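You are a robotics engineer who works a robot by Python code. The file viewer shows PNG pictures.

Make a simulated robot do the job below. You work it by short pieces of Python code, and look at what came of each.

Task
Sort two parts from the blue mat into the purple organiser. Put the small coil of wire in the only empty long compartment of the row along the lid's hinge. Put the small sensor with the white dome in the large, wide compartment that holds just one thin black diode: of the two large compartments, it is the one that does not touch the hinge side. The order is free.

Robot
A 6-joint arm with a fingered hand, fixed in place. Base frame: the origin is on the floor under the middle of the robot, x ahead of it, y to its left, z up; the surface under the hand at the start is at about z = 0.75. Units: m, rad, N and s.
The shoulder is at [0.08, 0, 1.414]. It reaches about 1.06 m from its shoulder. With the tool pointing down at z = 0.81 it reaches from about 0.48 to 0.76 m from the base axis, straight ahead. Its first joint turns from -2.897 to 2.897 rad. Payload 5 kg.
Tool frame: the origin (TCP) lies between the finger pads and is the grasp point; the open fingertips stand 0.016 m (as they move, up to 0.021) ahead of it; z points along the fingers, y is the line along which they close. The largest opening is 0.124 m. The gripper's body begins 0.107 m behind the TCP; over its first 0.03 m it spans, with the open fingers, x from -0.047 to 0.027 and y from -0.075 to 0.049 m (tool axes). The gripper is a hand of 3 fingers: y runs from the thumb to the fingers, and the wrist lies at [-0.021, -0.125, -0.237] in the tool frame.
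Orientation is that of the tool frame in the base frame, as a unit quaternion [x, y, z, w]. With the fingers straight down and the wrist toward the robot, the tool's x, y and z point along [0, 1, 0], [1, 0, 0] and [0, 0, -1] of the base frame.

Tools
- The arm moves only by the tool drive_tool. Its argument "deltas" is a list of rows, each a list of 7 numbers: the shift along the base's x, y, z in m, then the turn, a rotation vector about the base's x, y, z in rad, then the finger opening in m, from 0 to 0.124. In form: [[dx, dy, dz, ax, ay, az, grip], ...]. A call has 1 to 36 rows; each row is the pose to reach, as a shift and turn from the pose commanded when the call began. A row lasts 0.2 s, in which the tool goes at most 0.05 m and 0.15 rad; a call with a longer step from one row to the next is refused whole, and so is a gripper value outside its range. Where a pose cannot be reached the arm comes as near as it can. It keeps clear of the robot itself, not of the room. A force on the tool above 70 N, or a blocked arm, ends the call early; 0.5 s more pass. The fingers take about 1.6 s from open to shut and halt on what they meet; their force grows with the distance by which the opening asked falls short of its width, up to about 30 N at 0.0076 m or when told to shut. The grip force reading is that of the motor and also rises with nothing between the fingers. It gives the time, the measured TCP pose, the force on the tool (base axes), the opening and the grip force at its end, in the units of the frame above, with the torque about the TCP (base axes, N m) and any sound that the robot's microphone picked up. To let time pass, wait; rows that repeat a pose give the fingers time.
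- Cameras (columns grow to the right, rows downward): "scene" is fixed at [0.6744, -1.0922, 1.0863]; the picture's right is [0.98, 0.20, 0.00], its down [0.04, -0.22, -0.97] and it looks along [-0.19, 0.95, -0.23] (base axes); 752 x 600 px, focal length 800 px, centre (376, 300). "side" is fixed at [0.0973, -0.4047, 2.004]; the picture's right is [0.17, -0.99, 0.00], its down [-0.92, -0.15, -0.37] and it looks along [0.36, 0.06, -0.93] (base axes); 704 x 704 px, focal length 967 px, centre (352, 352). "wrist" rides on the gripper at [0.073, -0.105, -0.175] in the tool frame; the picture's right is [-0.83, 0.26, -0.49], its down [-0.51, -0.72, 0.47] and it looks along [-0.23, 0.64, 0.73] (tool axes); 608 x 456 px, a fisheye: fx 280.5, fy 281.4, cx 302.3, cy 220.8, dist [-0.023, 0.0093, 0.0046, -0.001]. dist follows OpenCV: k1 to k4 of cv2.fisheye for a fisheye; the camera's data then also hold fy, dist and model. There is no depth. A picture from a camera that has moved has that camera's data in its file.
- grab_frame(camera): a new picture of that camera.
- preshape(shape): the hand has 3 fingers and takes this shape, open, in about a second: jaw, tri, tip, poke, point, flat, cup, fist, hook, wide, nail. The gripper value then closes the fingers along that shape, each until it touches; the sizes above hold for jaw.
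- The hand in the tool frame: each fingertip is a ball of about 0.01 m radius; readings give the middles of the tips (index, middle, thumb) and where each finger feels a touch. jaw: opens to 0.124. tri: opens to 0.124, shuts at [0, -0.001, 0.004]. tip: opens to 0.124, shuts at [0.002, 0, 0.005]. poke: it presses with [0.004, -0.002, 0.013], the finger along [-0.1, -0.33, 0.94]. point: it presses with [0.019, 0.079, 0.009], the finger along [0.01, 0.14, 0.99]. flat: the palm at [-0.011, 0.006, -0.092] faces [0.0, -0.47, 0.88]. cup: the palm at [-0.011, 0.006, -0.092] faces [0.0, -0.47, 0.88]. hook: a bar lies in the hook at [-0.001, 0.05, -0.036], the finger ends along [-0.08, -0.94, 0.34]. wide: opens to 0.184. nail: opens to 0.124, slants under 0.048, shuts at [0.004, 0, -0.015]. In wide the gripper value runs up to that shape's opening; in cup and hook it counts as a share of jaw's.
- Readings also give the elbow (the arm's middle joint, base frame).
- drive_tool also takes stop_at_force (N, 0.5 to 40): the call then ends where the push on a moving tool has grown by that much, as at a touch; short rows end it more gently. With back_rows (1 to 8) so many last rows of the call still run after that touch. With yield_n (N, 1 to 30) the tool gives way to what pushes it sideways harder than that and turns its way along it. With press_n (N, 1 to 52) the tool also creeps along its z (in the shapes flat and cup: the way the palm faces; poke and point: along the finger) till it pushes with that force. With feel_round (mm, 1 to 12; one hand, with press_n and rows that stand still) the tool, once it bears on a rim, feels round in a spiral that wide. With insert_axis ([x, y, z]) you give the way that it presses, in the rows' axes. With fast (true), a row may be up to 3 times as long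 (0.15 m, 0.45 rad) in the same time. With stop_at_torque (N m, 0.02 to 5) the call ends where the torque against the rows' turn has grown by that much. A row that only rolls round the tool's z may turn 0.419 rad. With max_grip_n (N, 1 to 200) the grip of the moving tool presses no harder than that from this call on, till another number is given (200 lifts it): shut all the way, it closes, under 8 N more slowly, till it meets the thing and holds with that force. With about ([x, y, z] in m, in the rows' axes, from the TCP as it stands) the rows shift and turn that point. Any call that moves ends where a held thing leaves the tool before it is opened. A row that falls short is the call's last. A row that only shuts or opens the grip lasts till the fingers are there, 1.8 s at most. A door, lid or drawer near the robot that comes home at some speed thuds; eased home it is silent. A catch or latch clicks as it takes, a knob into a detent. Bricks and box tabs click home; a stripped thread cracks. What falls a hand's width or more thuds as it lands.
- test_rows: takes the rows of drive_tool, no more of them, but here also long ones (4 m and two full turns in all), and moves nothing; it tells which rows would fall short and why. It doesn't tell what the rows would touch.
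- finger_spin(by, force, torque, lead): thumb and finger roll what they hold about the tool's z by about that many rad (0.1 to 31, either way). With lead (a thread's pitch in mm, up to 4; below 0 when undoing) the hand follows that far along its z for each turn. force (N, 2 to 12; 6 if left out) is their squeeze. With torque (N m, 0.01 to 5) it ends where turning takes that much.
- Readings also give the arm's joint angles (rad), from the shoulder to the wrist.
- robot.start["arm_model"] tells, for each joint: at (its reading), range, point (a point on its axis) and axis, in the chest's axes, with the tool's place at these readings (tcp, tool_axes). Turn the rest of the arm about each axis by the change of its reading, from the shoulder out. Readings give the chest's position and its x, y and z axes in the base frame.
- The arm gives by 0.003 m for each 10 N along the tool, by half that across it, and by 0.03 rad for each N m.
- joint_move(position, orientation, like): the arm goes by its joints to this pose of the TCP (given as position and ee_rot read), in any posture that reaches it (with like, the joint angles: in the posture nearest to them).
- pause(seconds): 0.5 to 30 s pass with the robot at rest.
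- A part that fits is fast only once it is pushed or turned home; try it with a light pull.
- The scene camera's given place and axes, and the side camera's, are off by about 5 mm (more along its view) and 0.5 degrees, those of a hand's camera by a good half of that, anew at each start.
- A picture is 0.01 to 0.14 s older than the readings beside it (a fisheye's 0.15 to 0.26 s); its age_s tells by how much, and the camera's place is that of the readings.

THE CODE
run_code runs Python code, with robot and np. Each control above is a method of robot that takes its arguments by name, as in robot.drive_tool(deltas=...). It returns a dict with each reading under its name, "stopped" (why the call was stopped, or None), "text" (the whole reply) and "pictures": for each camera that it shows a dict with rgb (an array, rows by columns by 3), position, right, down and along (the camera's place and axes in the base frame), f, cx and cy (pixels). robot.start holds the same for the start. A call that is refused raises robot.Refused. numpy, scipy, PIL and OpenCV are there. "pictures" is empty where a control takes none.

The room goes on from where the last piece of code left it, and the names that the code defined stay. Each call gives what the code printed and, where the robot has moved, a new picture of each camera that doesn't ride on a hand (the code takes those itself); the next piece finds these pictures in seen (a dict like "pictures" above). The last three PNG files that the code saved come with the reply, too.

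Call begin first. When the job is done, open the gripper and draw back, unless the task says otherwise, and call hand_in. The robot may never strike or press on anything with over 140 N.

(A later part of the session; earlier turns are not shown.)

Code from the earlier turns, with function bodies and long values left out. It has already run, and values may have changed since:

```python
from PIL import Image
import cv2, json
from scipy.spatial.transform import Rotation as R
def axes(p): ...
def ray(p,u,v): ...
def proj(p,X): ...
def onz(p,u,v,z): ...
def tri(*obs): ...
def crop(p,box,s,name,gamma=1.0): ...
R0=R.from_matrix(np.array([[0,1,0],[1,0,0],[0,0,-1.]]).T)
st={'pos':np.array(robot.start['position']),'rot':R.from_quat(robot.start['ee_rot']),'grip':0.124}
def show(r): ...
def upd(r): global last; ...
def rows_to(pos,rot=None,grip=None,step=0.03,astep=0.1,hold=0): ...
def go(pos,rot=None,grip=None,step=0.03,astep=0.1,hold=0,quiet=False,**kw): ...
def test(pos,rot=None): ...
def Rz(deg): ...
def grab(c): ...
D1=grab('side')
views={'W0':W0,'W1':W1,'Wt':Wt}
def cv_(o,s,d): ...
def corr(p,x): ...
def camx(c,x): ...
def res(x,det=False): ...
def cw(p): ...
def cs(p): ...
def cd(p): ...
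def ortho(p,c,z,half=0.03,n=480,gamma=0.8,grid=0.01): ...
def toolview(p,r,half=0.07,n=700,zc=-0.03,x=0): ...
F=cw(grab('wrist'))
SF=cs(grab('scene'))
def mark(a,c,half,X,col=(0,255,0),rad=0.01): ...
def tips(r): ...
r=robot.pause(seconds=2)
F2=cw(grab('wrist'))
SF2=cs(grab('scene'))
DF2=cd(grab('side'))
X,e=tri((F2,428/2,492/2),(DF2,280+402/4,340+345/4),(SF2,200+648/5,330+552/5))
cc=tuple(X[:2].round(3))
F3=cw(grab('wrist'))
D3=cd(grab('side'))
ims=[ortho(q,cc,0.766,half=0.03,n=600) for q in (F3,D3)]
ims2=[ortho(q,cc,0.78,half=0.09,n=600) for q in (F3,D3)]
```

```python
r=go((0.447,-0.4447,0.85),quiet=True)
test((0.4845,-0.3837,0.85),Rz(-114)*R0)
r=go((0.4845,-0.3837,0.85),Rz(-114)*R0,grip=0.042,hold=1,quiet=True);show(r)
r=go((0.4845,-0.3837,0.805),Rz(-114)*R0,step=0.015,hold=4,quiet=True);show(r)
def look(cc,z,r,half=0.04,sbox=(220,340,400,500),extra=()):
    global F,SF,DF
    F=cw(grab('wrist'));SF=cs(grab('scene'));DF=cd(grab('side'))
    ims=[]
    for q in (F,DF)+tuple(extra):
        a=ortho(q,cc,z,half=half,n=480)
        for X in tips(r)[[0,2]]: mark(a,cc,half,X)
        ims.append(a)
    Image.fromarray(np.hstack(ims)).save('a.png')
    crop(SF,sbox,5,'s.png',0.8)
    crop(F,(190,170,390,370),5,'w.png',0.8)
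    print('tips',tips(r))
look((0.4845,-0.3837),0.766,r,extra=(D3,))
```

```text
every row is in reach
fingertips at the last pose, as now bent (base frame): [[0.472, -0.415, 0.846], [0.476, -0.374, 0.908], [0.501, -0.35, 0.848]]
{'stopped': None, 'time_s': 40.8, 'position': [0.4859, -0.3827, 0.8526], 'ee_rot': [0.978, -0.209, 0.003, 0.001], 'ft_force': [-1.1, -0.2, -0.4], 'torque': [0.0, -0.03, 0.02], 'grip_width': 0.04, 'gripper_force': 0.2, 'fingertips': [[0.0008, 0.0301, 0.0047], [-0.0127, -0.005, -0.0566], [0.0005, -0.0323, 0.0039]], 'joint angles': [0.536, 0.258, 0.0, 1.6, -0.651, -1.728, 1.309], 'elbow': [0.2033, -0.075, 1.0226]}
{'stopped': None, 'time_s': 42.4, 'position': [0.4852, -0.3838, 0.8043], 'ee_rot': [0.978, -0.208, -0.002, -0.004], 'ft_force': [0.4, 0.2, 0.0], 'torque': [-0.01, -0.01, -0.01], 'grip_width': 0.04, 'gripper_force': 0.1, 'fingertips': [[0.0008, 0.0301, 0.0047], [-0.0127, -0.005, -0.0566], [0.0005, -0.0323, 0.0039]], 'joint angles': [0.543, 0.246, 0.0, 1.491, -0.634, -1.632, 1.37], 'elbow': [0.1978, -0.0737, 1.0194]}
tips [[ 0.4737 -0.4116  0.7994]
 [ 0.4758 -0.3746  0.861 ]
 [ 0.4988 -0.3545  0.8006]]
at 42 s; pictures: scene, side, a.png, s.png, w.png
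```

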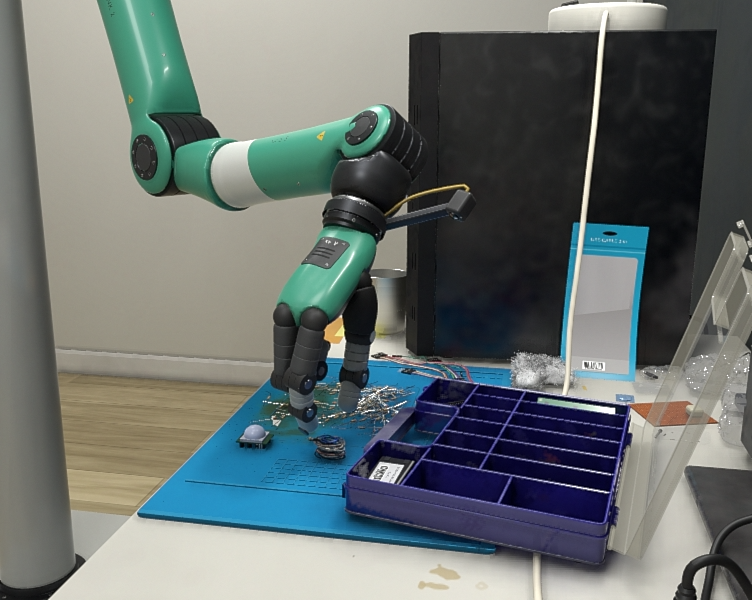

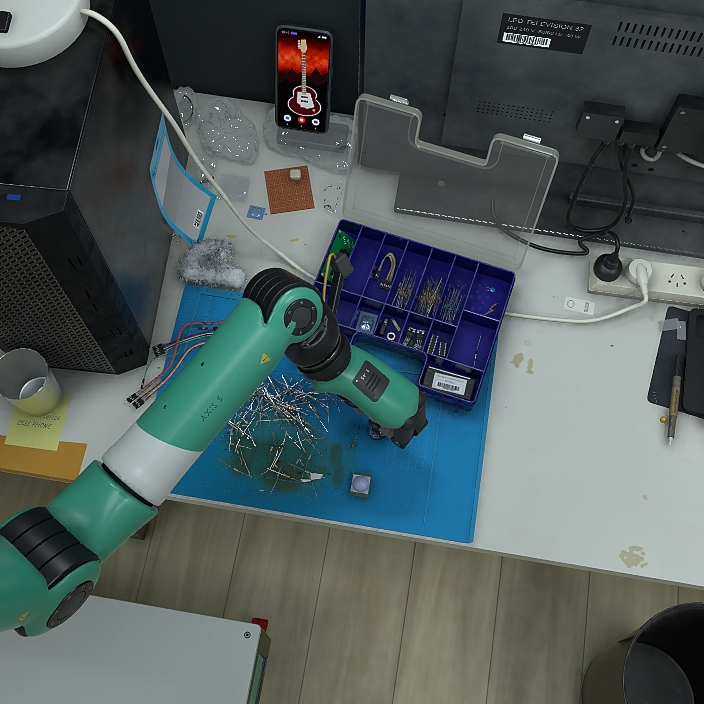

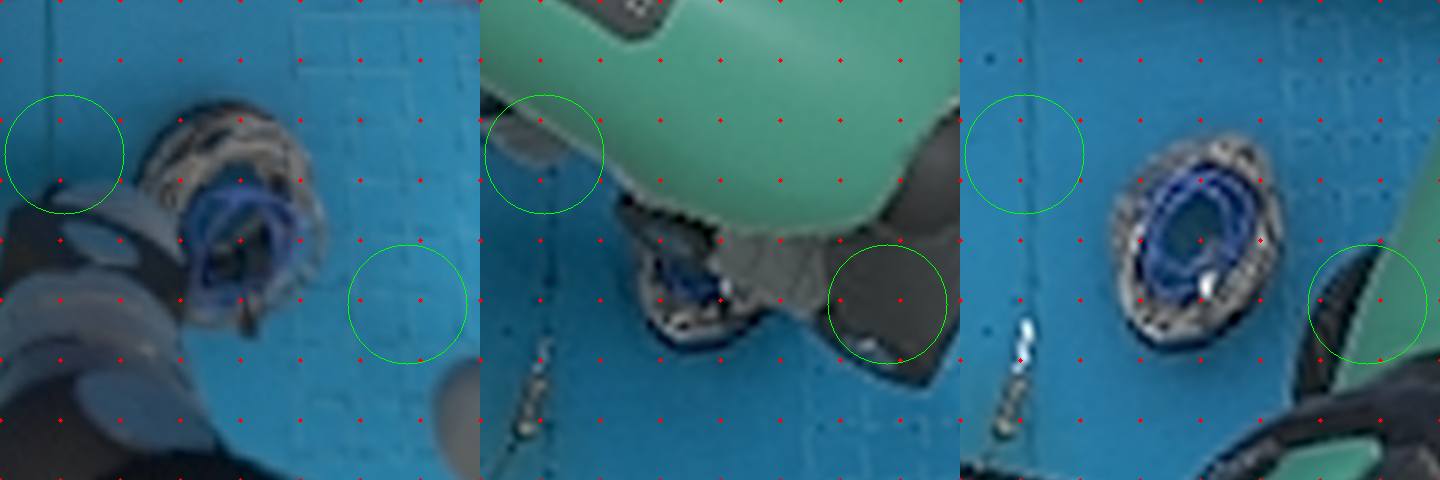

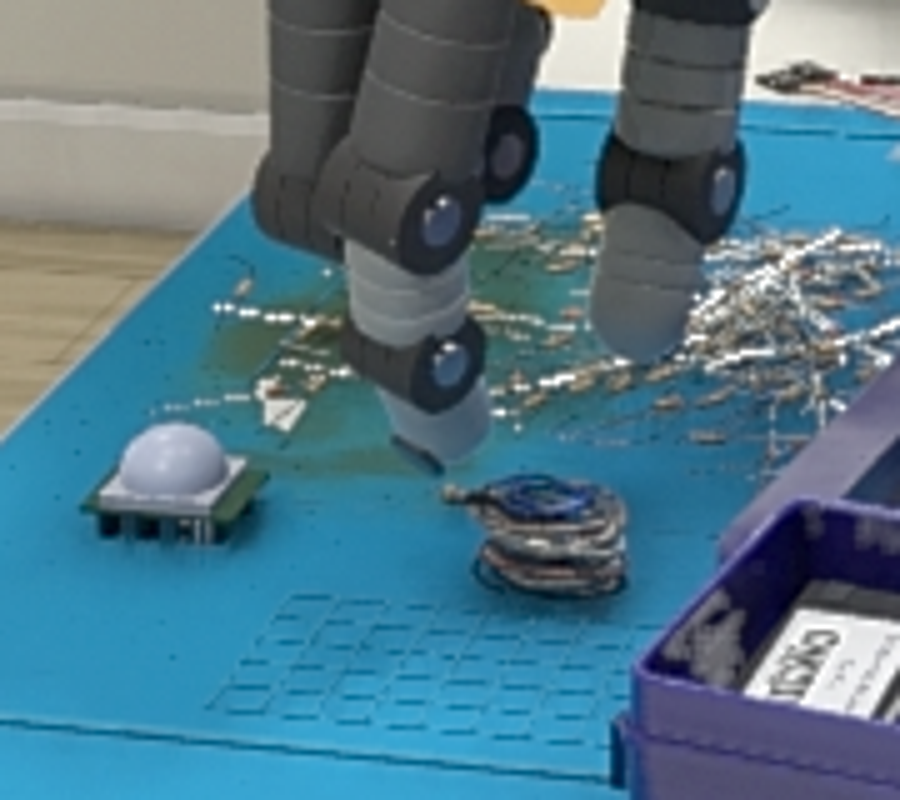

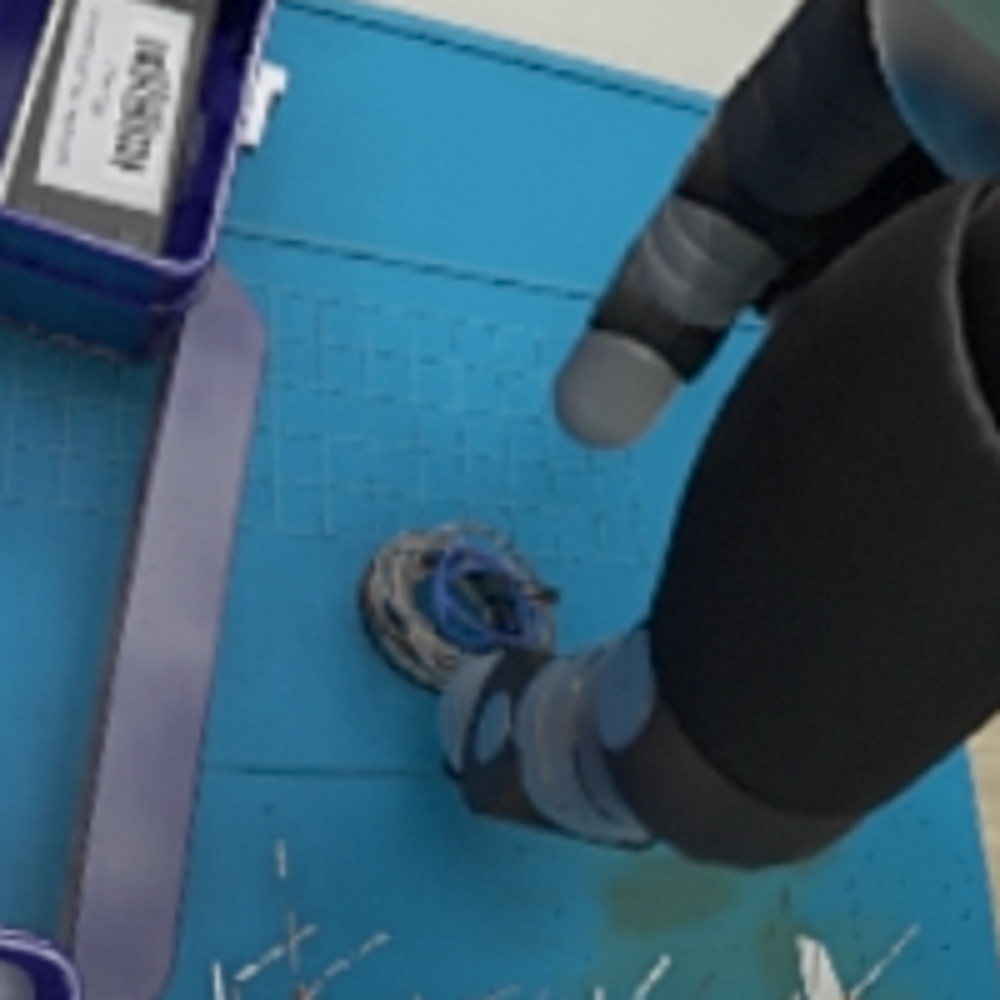

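```python
r=go((0.4840,-0.3840,0.778),step=0.01,hold=1,quiet=True,stop_at_force=3);show(r)
r=go((0.4840,-0.3840,0.764),step=0.002,hold=0,stop_at_force=2)
look((0.4845,-0.3837),0.766,r,extra=(D3,))
```

```text
{'stopped': None, 'time_s': 43.8, 'position': [0.4848, -0.3829, 0.7776], 'ee_rot': [0.978, -0.209, -0.002, -0.004], 'ft_force': [-0.4, -0.3, -0.6], 'torque': [0.01, 0.03, -0.04], 'grip_width': 0.04, 'gripper_force': 0.0, 'fingertips': [[0.0008, 0.0301, 0.0047], [-0.0127, -0.005, -0.0566], [0.0005, -0.0323, 0.0039]], 'joint angles': [0.545, 0.244, 0.0, 1.422, -0.634, -1.576, 1.41], 'elbow': [0.1984, -0.073, 1.0194]}
time_s: 45.5
position: [0.4834, -0.3852, 0.7704]
ee_rot: [0.978, -0.208, -0.002, -0.004]
ft_force: [0.1, -0.4, 0.5]
torque: [0.0, -0.01, 0.01]
grip_width: 0.0401
gripper_force: 0.0
shape: tip
fingertips: [[0.0008, 0.0301, 0.0047], [-0.0127, -0.005, -0.0566], [0.0005, -0.0323, 0.0039]]
touch: [[0.0047, 0.0333, 0.0162], -, -]
joint angles: [0.546, 0.244, 0.0, 1.401, -0.634, -1.557, 1.422]
elbow: [0.1984, -0.073, 1.0194]
joints allow a turn about the tool's z of: [1.571, -3.665]
chest position: [0.0004, -0.0009, 1.4137]
chest axes: [[1.0, 0.0, 0.0], [0.0, 1.0, 0.0], [0.0, 0.0, 1.0]]
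stopped in row 6: the force on the tool changed by as much as was asked; the commanded pose now lies on the row's line, as far along as the tool got
tips [[ 0.4719 -0.413   0.7655]
 [ 0.474  -0.376   0.8271]
 [ 0.497  -0.3559  0.7667]]
at 45 s; pictures: scene, side, a.png, s.png, w.png
```

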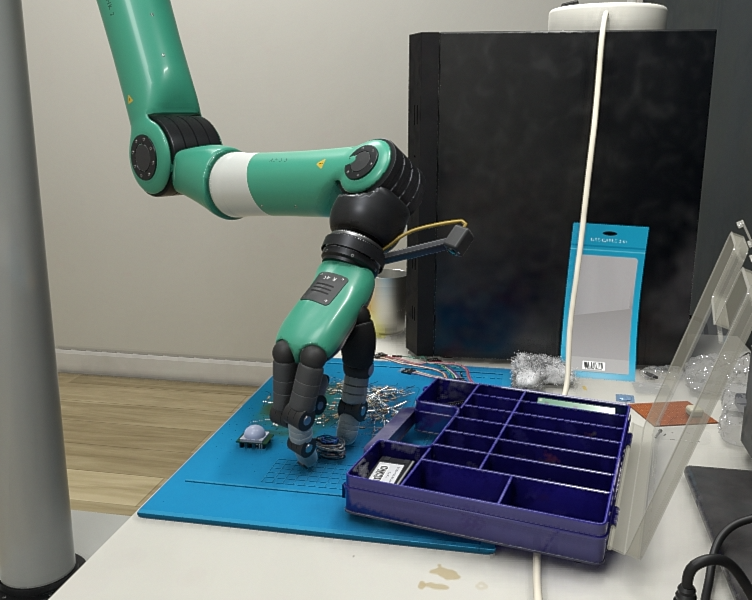

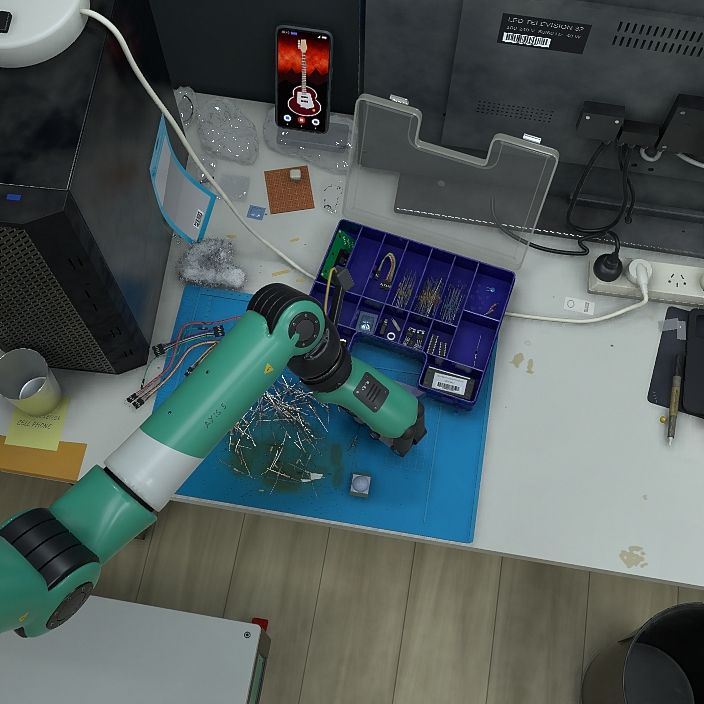

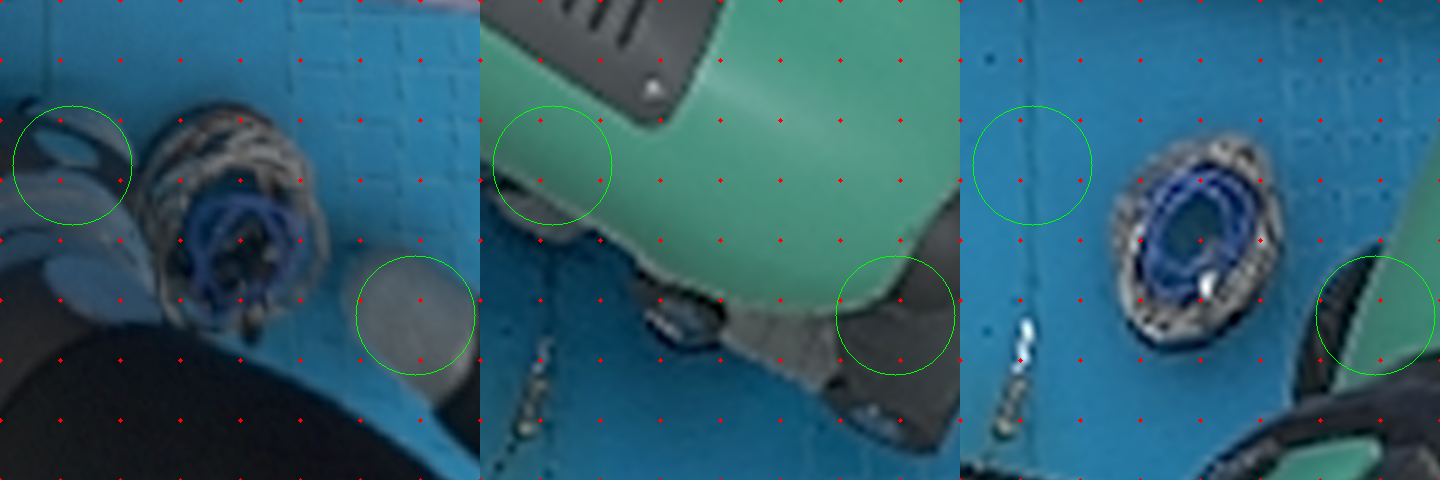

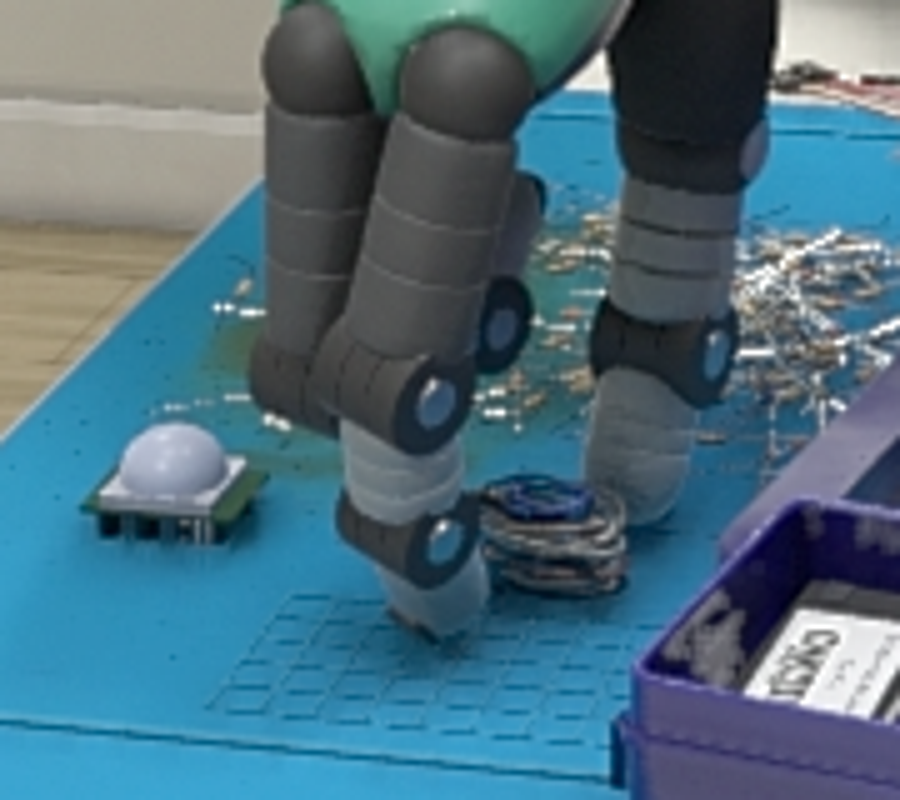

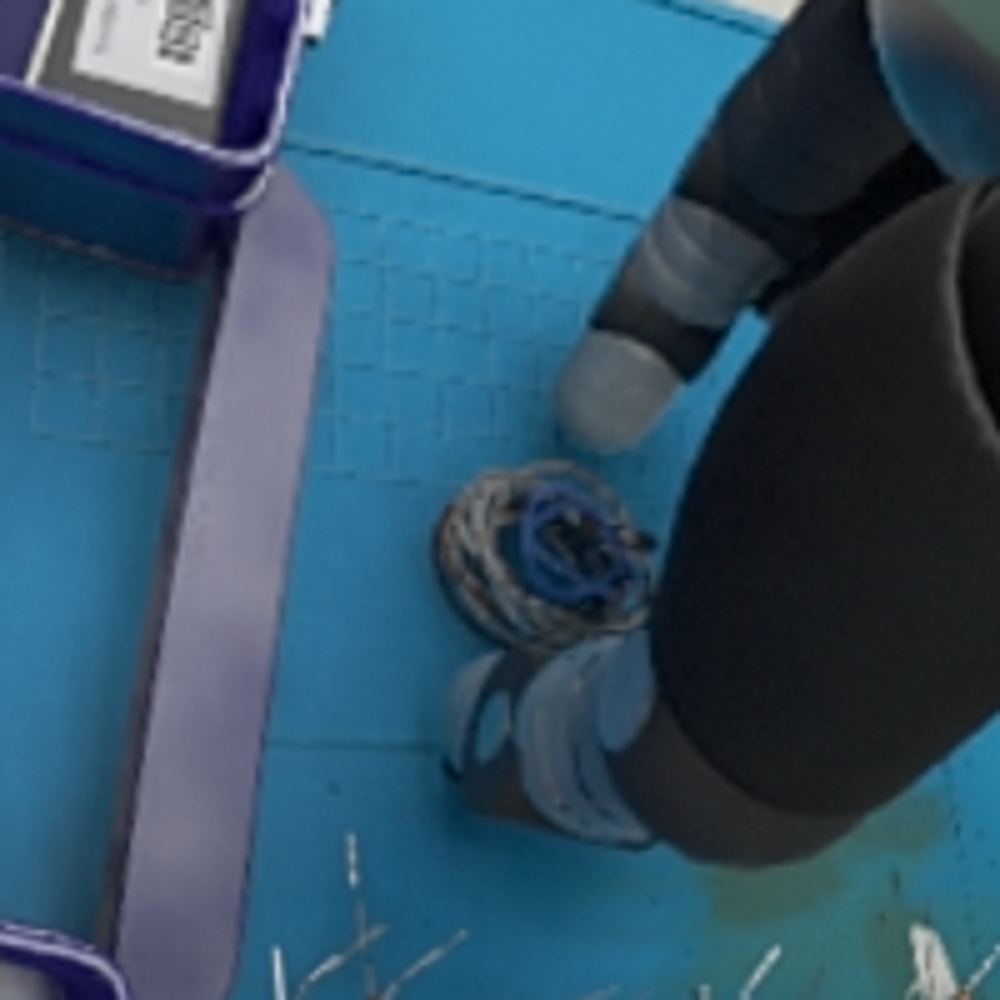

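```python
r=go(st['pos']+[0.0004,0.0006,0.001],hold=1,quiet=True);show(r)
r=go(st['pos'],grip=0.0,hold=3,max_grip_n=4)
look((0.4845,-0.3837),0.766,r,extra=(D3,))
```

```text
{'stopped': None, 'time_s': 46.0, 'position': [0.4826, -0.3846, 0.7705], 'ee_rot': [0.978, -0.208, -0.002, -0.004], 'ft_force': [-0.3, -0.5, -0.4], 'torque': [0.01, 0.03, -0.02], 'grip_width': 0.042, 'gripper_force': 0.1, 'fingertips': [[0.0009, 0.0306, 0.0047], [-0.0127, -0.005, -0.0566], [0.0005, -0.0323, 0.0039]], 'joint angles': [0.545, 0.243, 0.0, 1.407, -0.634, -1.56, 1.421], 'elbow': [0.1988, -0.0698, 1.0197]}
time_s: 47.9
position: [0.4827, -0.3847, 0.7708]
ee_rot: [0.978, -0.208, -0.002, -0.004]
ft_force: [0.0, -0.7, 1.0]
mean force: [0.01, -0.02, 0.41]
torque: [-0.02, 0.02, 0.04]
grip_width: 0.0214
gripper_force: 4.3
shape: tip
fingertips: [[0.0026, 0.0211, 0.0053], [-0.0126, -0.0036, -0.0661], [0.0008, -0.0224, 0.0044]]
touch: [[0.0013, 0.0139, 0.0059], -, [0.0015, -0.0133, 0.0042]]
joint angles: [0.545, 0.243, 0.0, 1.407, -0.634, -1.56, 1.421]
elbow: [0.1988, -0.0698, 1.0197]
joints allow a turn about the tool's z of: [1.571, -3.665]
chest position: [0.0004, -0.0009, 1.4137]
chest axes: [[1.0, 0.0, 0.0], [0.0, 1.0, 0.0], [0.0, 0.0, 1.0]]
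tips [[ 0.4765 -0.405   0.7653]
 [ 0.4728 -0.3769  0.837 ]
 [ 0.4925 -0.3645  0.7666]]
at 48 s; pictures: scene, side, a.png, s.png, w.png
```

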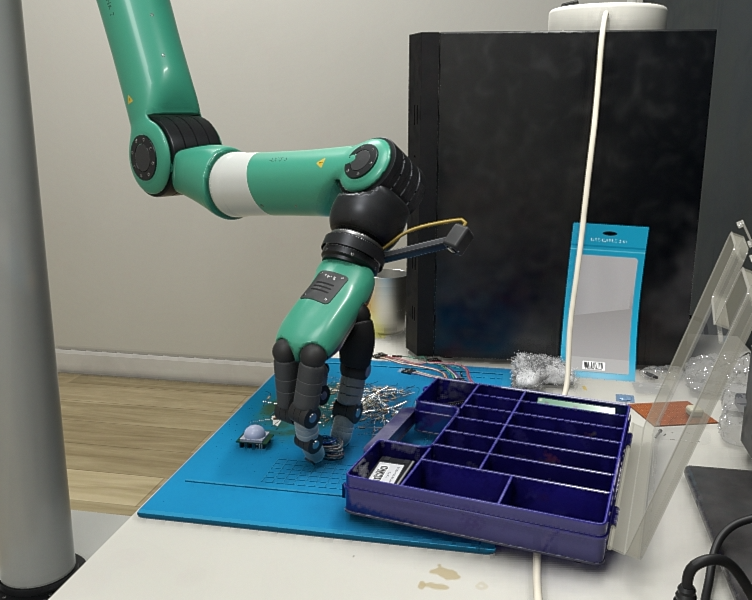

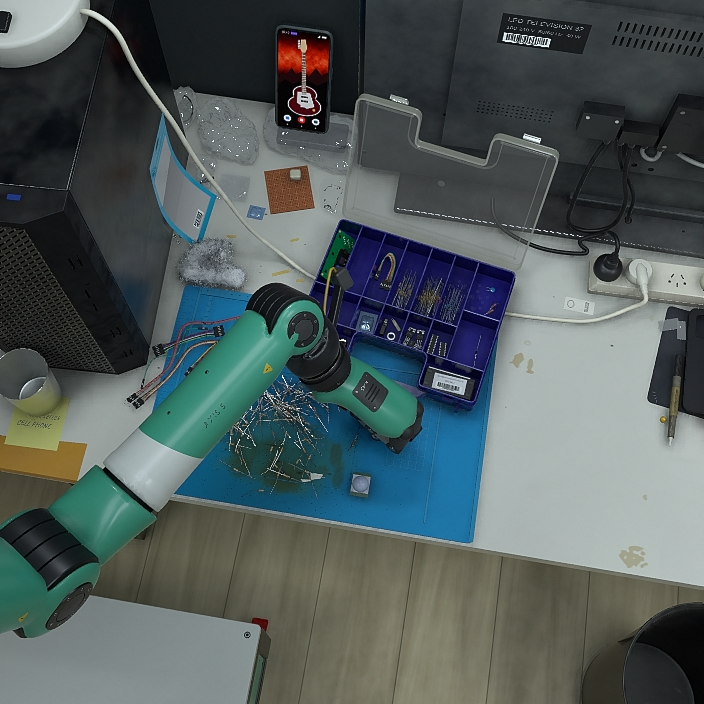

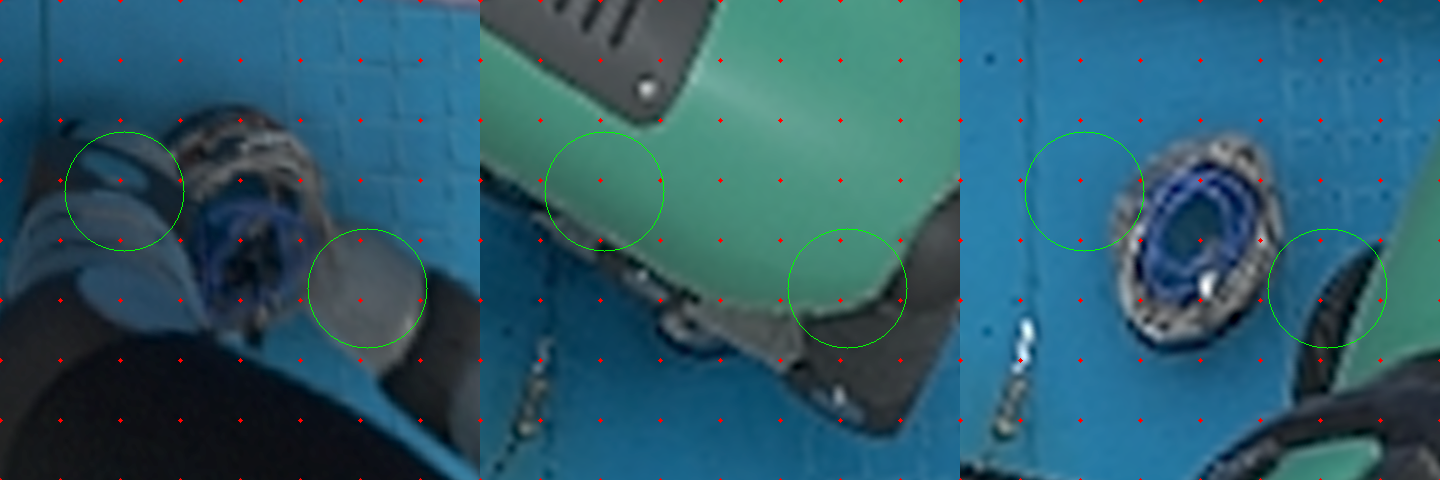

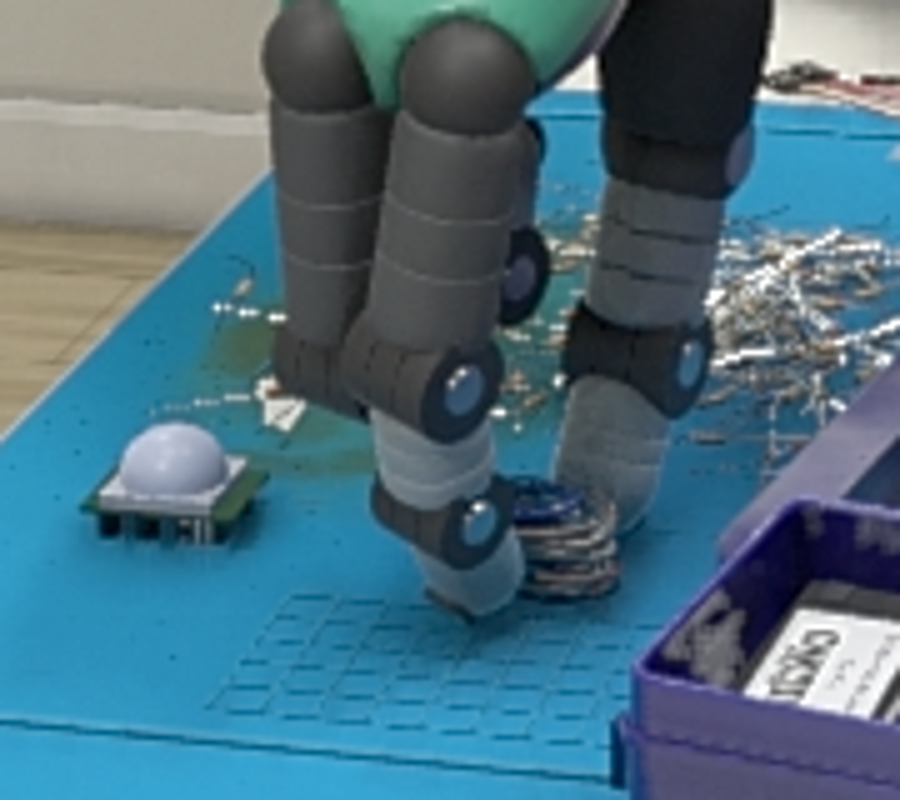

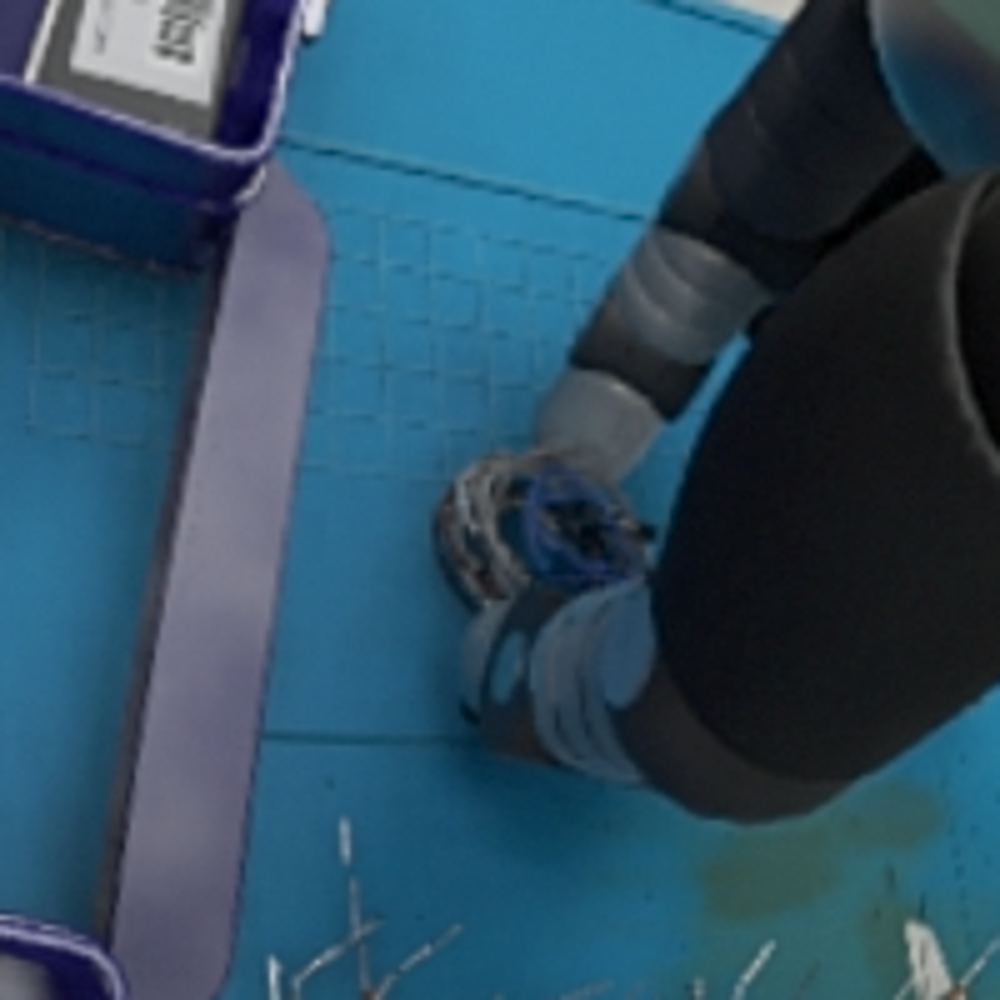

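```python
r=go(st['pos']+[0,0,0.016],step=0.006,hold=1,quiet=True);show(r);print(r.get('touch'))
r=go((0.450,-0.440,0.787),step=0.015,hold=2)
look((0.45,-0.44),0.782,r)
```

```text
{'stopped': None, 'time_s': 48.9, 'position': [0.4833, -0.3839, 0.7865], 'ee_rot': [0.978, -0.207, -0.004, -0.002], 'ft_force': [0.2, -0.5, -0.4], 'torque': [-0.01, 0.0, 0.02], 'grip_width': 0.0214, 'gripper_force': 3.3, 'fingertips': [[0.0026, 0.0211, 0.0053], [-0.0126, -0.0036, -0.0661], [0.0008, -0.0224, 0.0044]], 'joint angles': [0.541, 0.244, 0.0, 1.445, -0.639, -1.599, 1.396], 'elbow': [0.201, -0.0726, 1.0222]}
[[0.0013, 0.0141, 0.0052], None, [0.002, -0.013, 0.0042]]
time_s: 50.4
position: [0.4507, -0.4398, 0.7871]
ee_rot: [0.978, -0.206, -0.003, 0.001]
ft_force: [1.3, 0.0, 0.3]
mean force: [0.1, 0.01, -0.09]
torque: [-0.01, 0.0, -0.01]
grip_width: 0.0214
gripper_force: 4.3
shape: tip
fingertips: [[0.0026, 0.0211, 0.0053], [-0.0126, -0.0036, -0.0661], [0.0008, -0.0224, 0.0044]]
touch: [[0.0007, 0.0147, 0.0043], -, [0.0018, -0.0122, 0.0042]]
joint angles: [0.668, 0.253, 0.0, 1.433, -0.627, -1.517, 1.299]
elbow: [0.1946, -0.0883, 1.0223]
joints allow a turn about the tool's z of: [1.571, -3.491]
chest position: [0.0004, -0.001, 1.4137]
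chest axes: [[1.0, 0.0, 0.0], [0.0, 1.0, 0.0001], [0.0, -0.0001, 1.0]]
tips [[ 0.4445 -0.4602  0.7819]
 [ 0.441  -0.4314  0.8533]
 [ 0.4604 -0.4196  0.7826]]
at 50 s; pictures: scene, side, a.png, s.png, w.png
```

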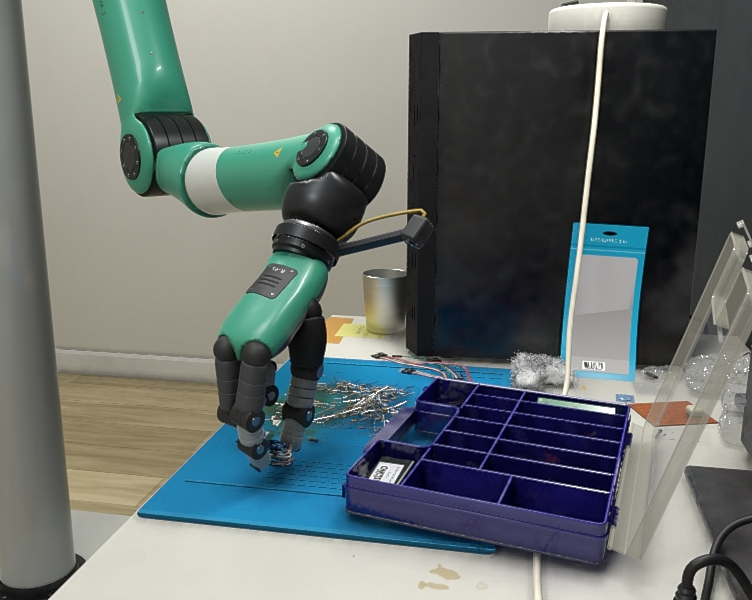

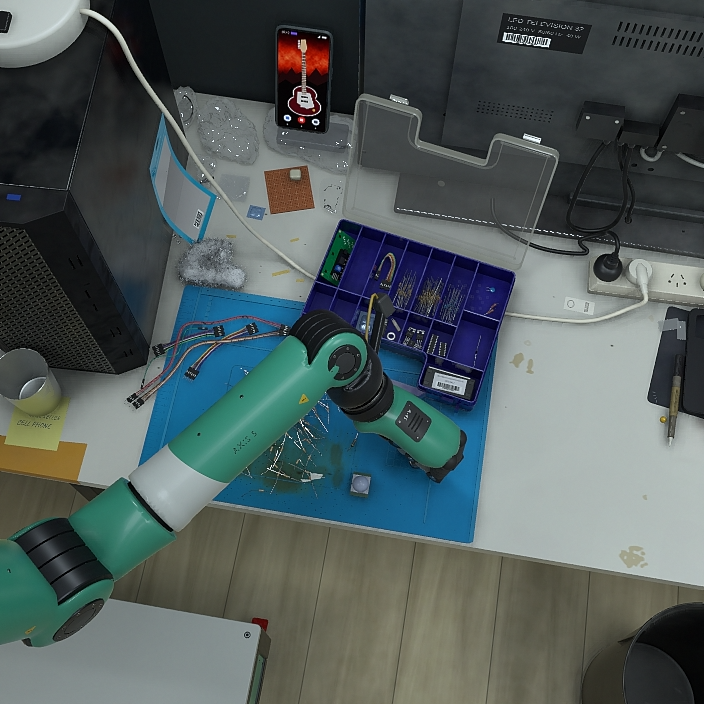

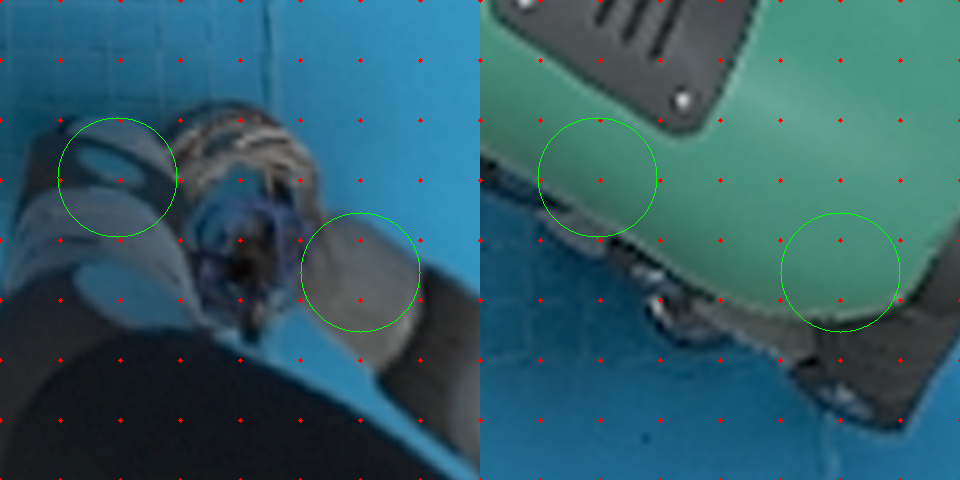

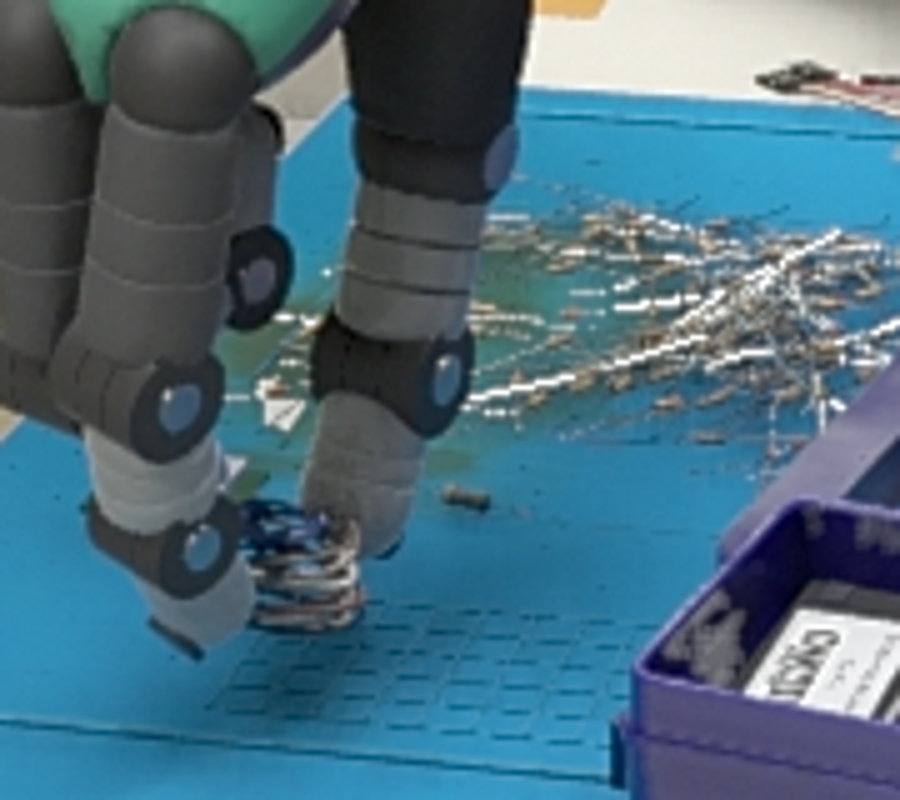

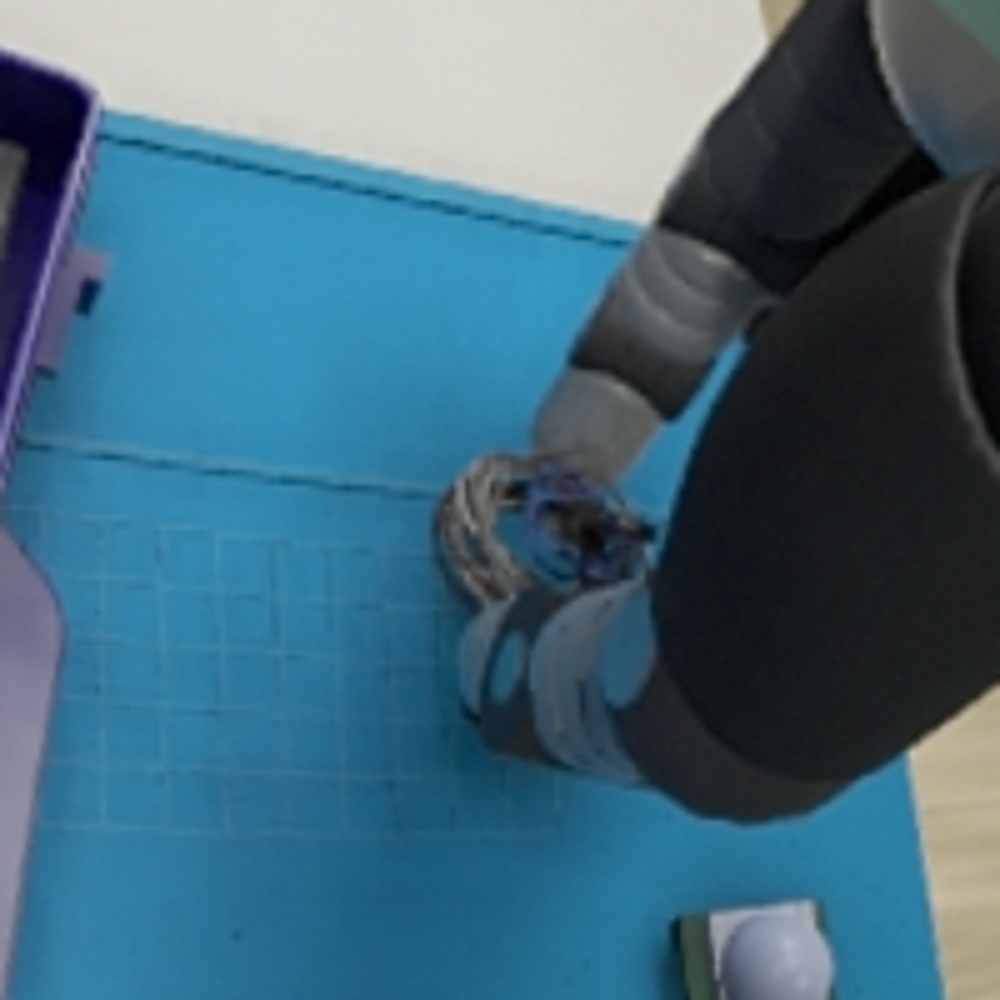

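```python
r=go((0.4507,-0.4398,0.7705),step=0.003,hold=1,stop_at_force=2,quiet=True);show(r)
r=go(st['pos'],grip=0.04,hold=2,quiet=True);show(r)
r=go(st['pos']+[0,0,0.055],step=0.012,quiet=True)
r=go((0.452,-0.465,0.826),Rz(-22)*R0,grip=0.05,hold=4,quiet=True);show(r)
look((0.452,-0.44),0.766,r,half=0.03,extra=())
G=F
```

```text
{'stopped': None, 'time_s': 52.0, 'position': [0.4502, -0.4403, 0.7716], 'ee_rot': [0.978, -0.206, -0.003, 0.001], 'ft_force': [-0.1, -0.7, 0.5], 'torque': [0.0, -0.01, 0.02], 'grip_width': 0.0214, 'gripper_force': 4.2, 'fingertips': [[0.0026, 0.0211, 0.0053], [-0.0126, -0.0036, -0.0661], [0.0008, -0.0224, 0.0044]], 'joint angles': [0.668, 0.255, 0.0, 1.388, -0.628, -1.482, 1.325], 'elbow': [0.1908, -0.0887, 1.0215]}
{'stopped': None, 'time_s': 53.9, 'position': [0.4502, -0.4403, 0.7717], 'ee_rot': [0.978, -0.206, -0.003, 0.001], 'ft_force': [-0.7, -1.1, -0.1], 'torque': [-0.03, -0.04, 0.0], 'grip_width': 0.0379, 'gripper_force': 0.1, 'fingertips': [[0.0006, 0.0299, 0.0048], [-0.013, -0.0047, -0.0572], [-0.0003, -0.0308, 0.0038]], 'joint angles': [0.668, 0.255, 0.0, 1.388, -0.628, -1.482, 1.323], 'elbow': [0.1908, -0.0887, 1.0215]}
{'stopped': None, 'time_s': 59.5, 'position': [0.4523, -0.4665, 0.8256], 'ee_rot': [0.829, 0.559, 0.0, 0.0], 'ft_force': [-0.4, 0.8, 0.6], 'torque': [-0.02, 0.01, 0.03], 'grip_width': 0.0453, 'gripper_force': 0.0, 'fingertips': [[0.0, 0.0354, 0.0056], [-0.0127, -0.004, -0.0564], [-0.0005, -0.0364, 0.0039]], 'joint angles': [1.056, 0.241, 0.0, 1.555, 0.403, -1.286, -0.686], 'elbow': [0.1467, -0.1192, 1.0211]}
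tips [[ 0.4851 -0.4798  0.82  ]
 [ 0.4438 -0.4768  0.882 ]
 [ 0.4184 -0.4533  0.8217]]
at 60 s; pictures: scene, side, a.png, s.png, w.png
```

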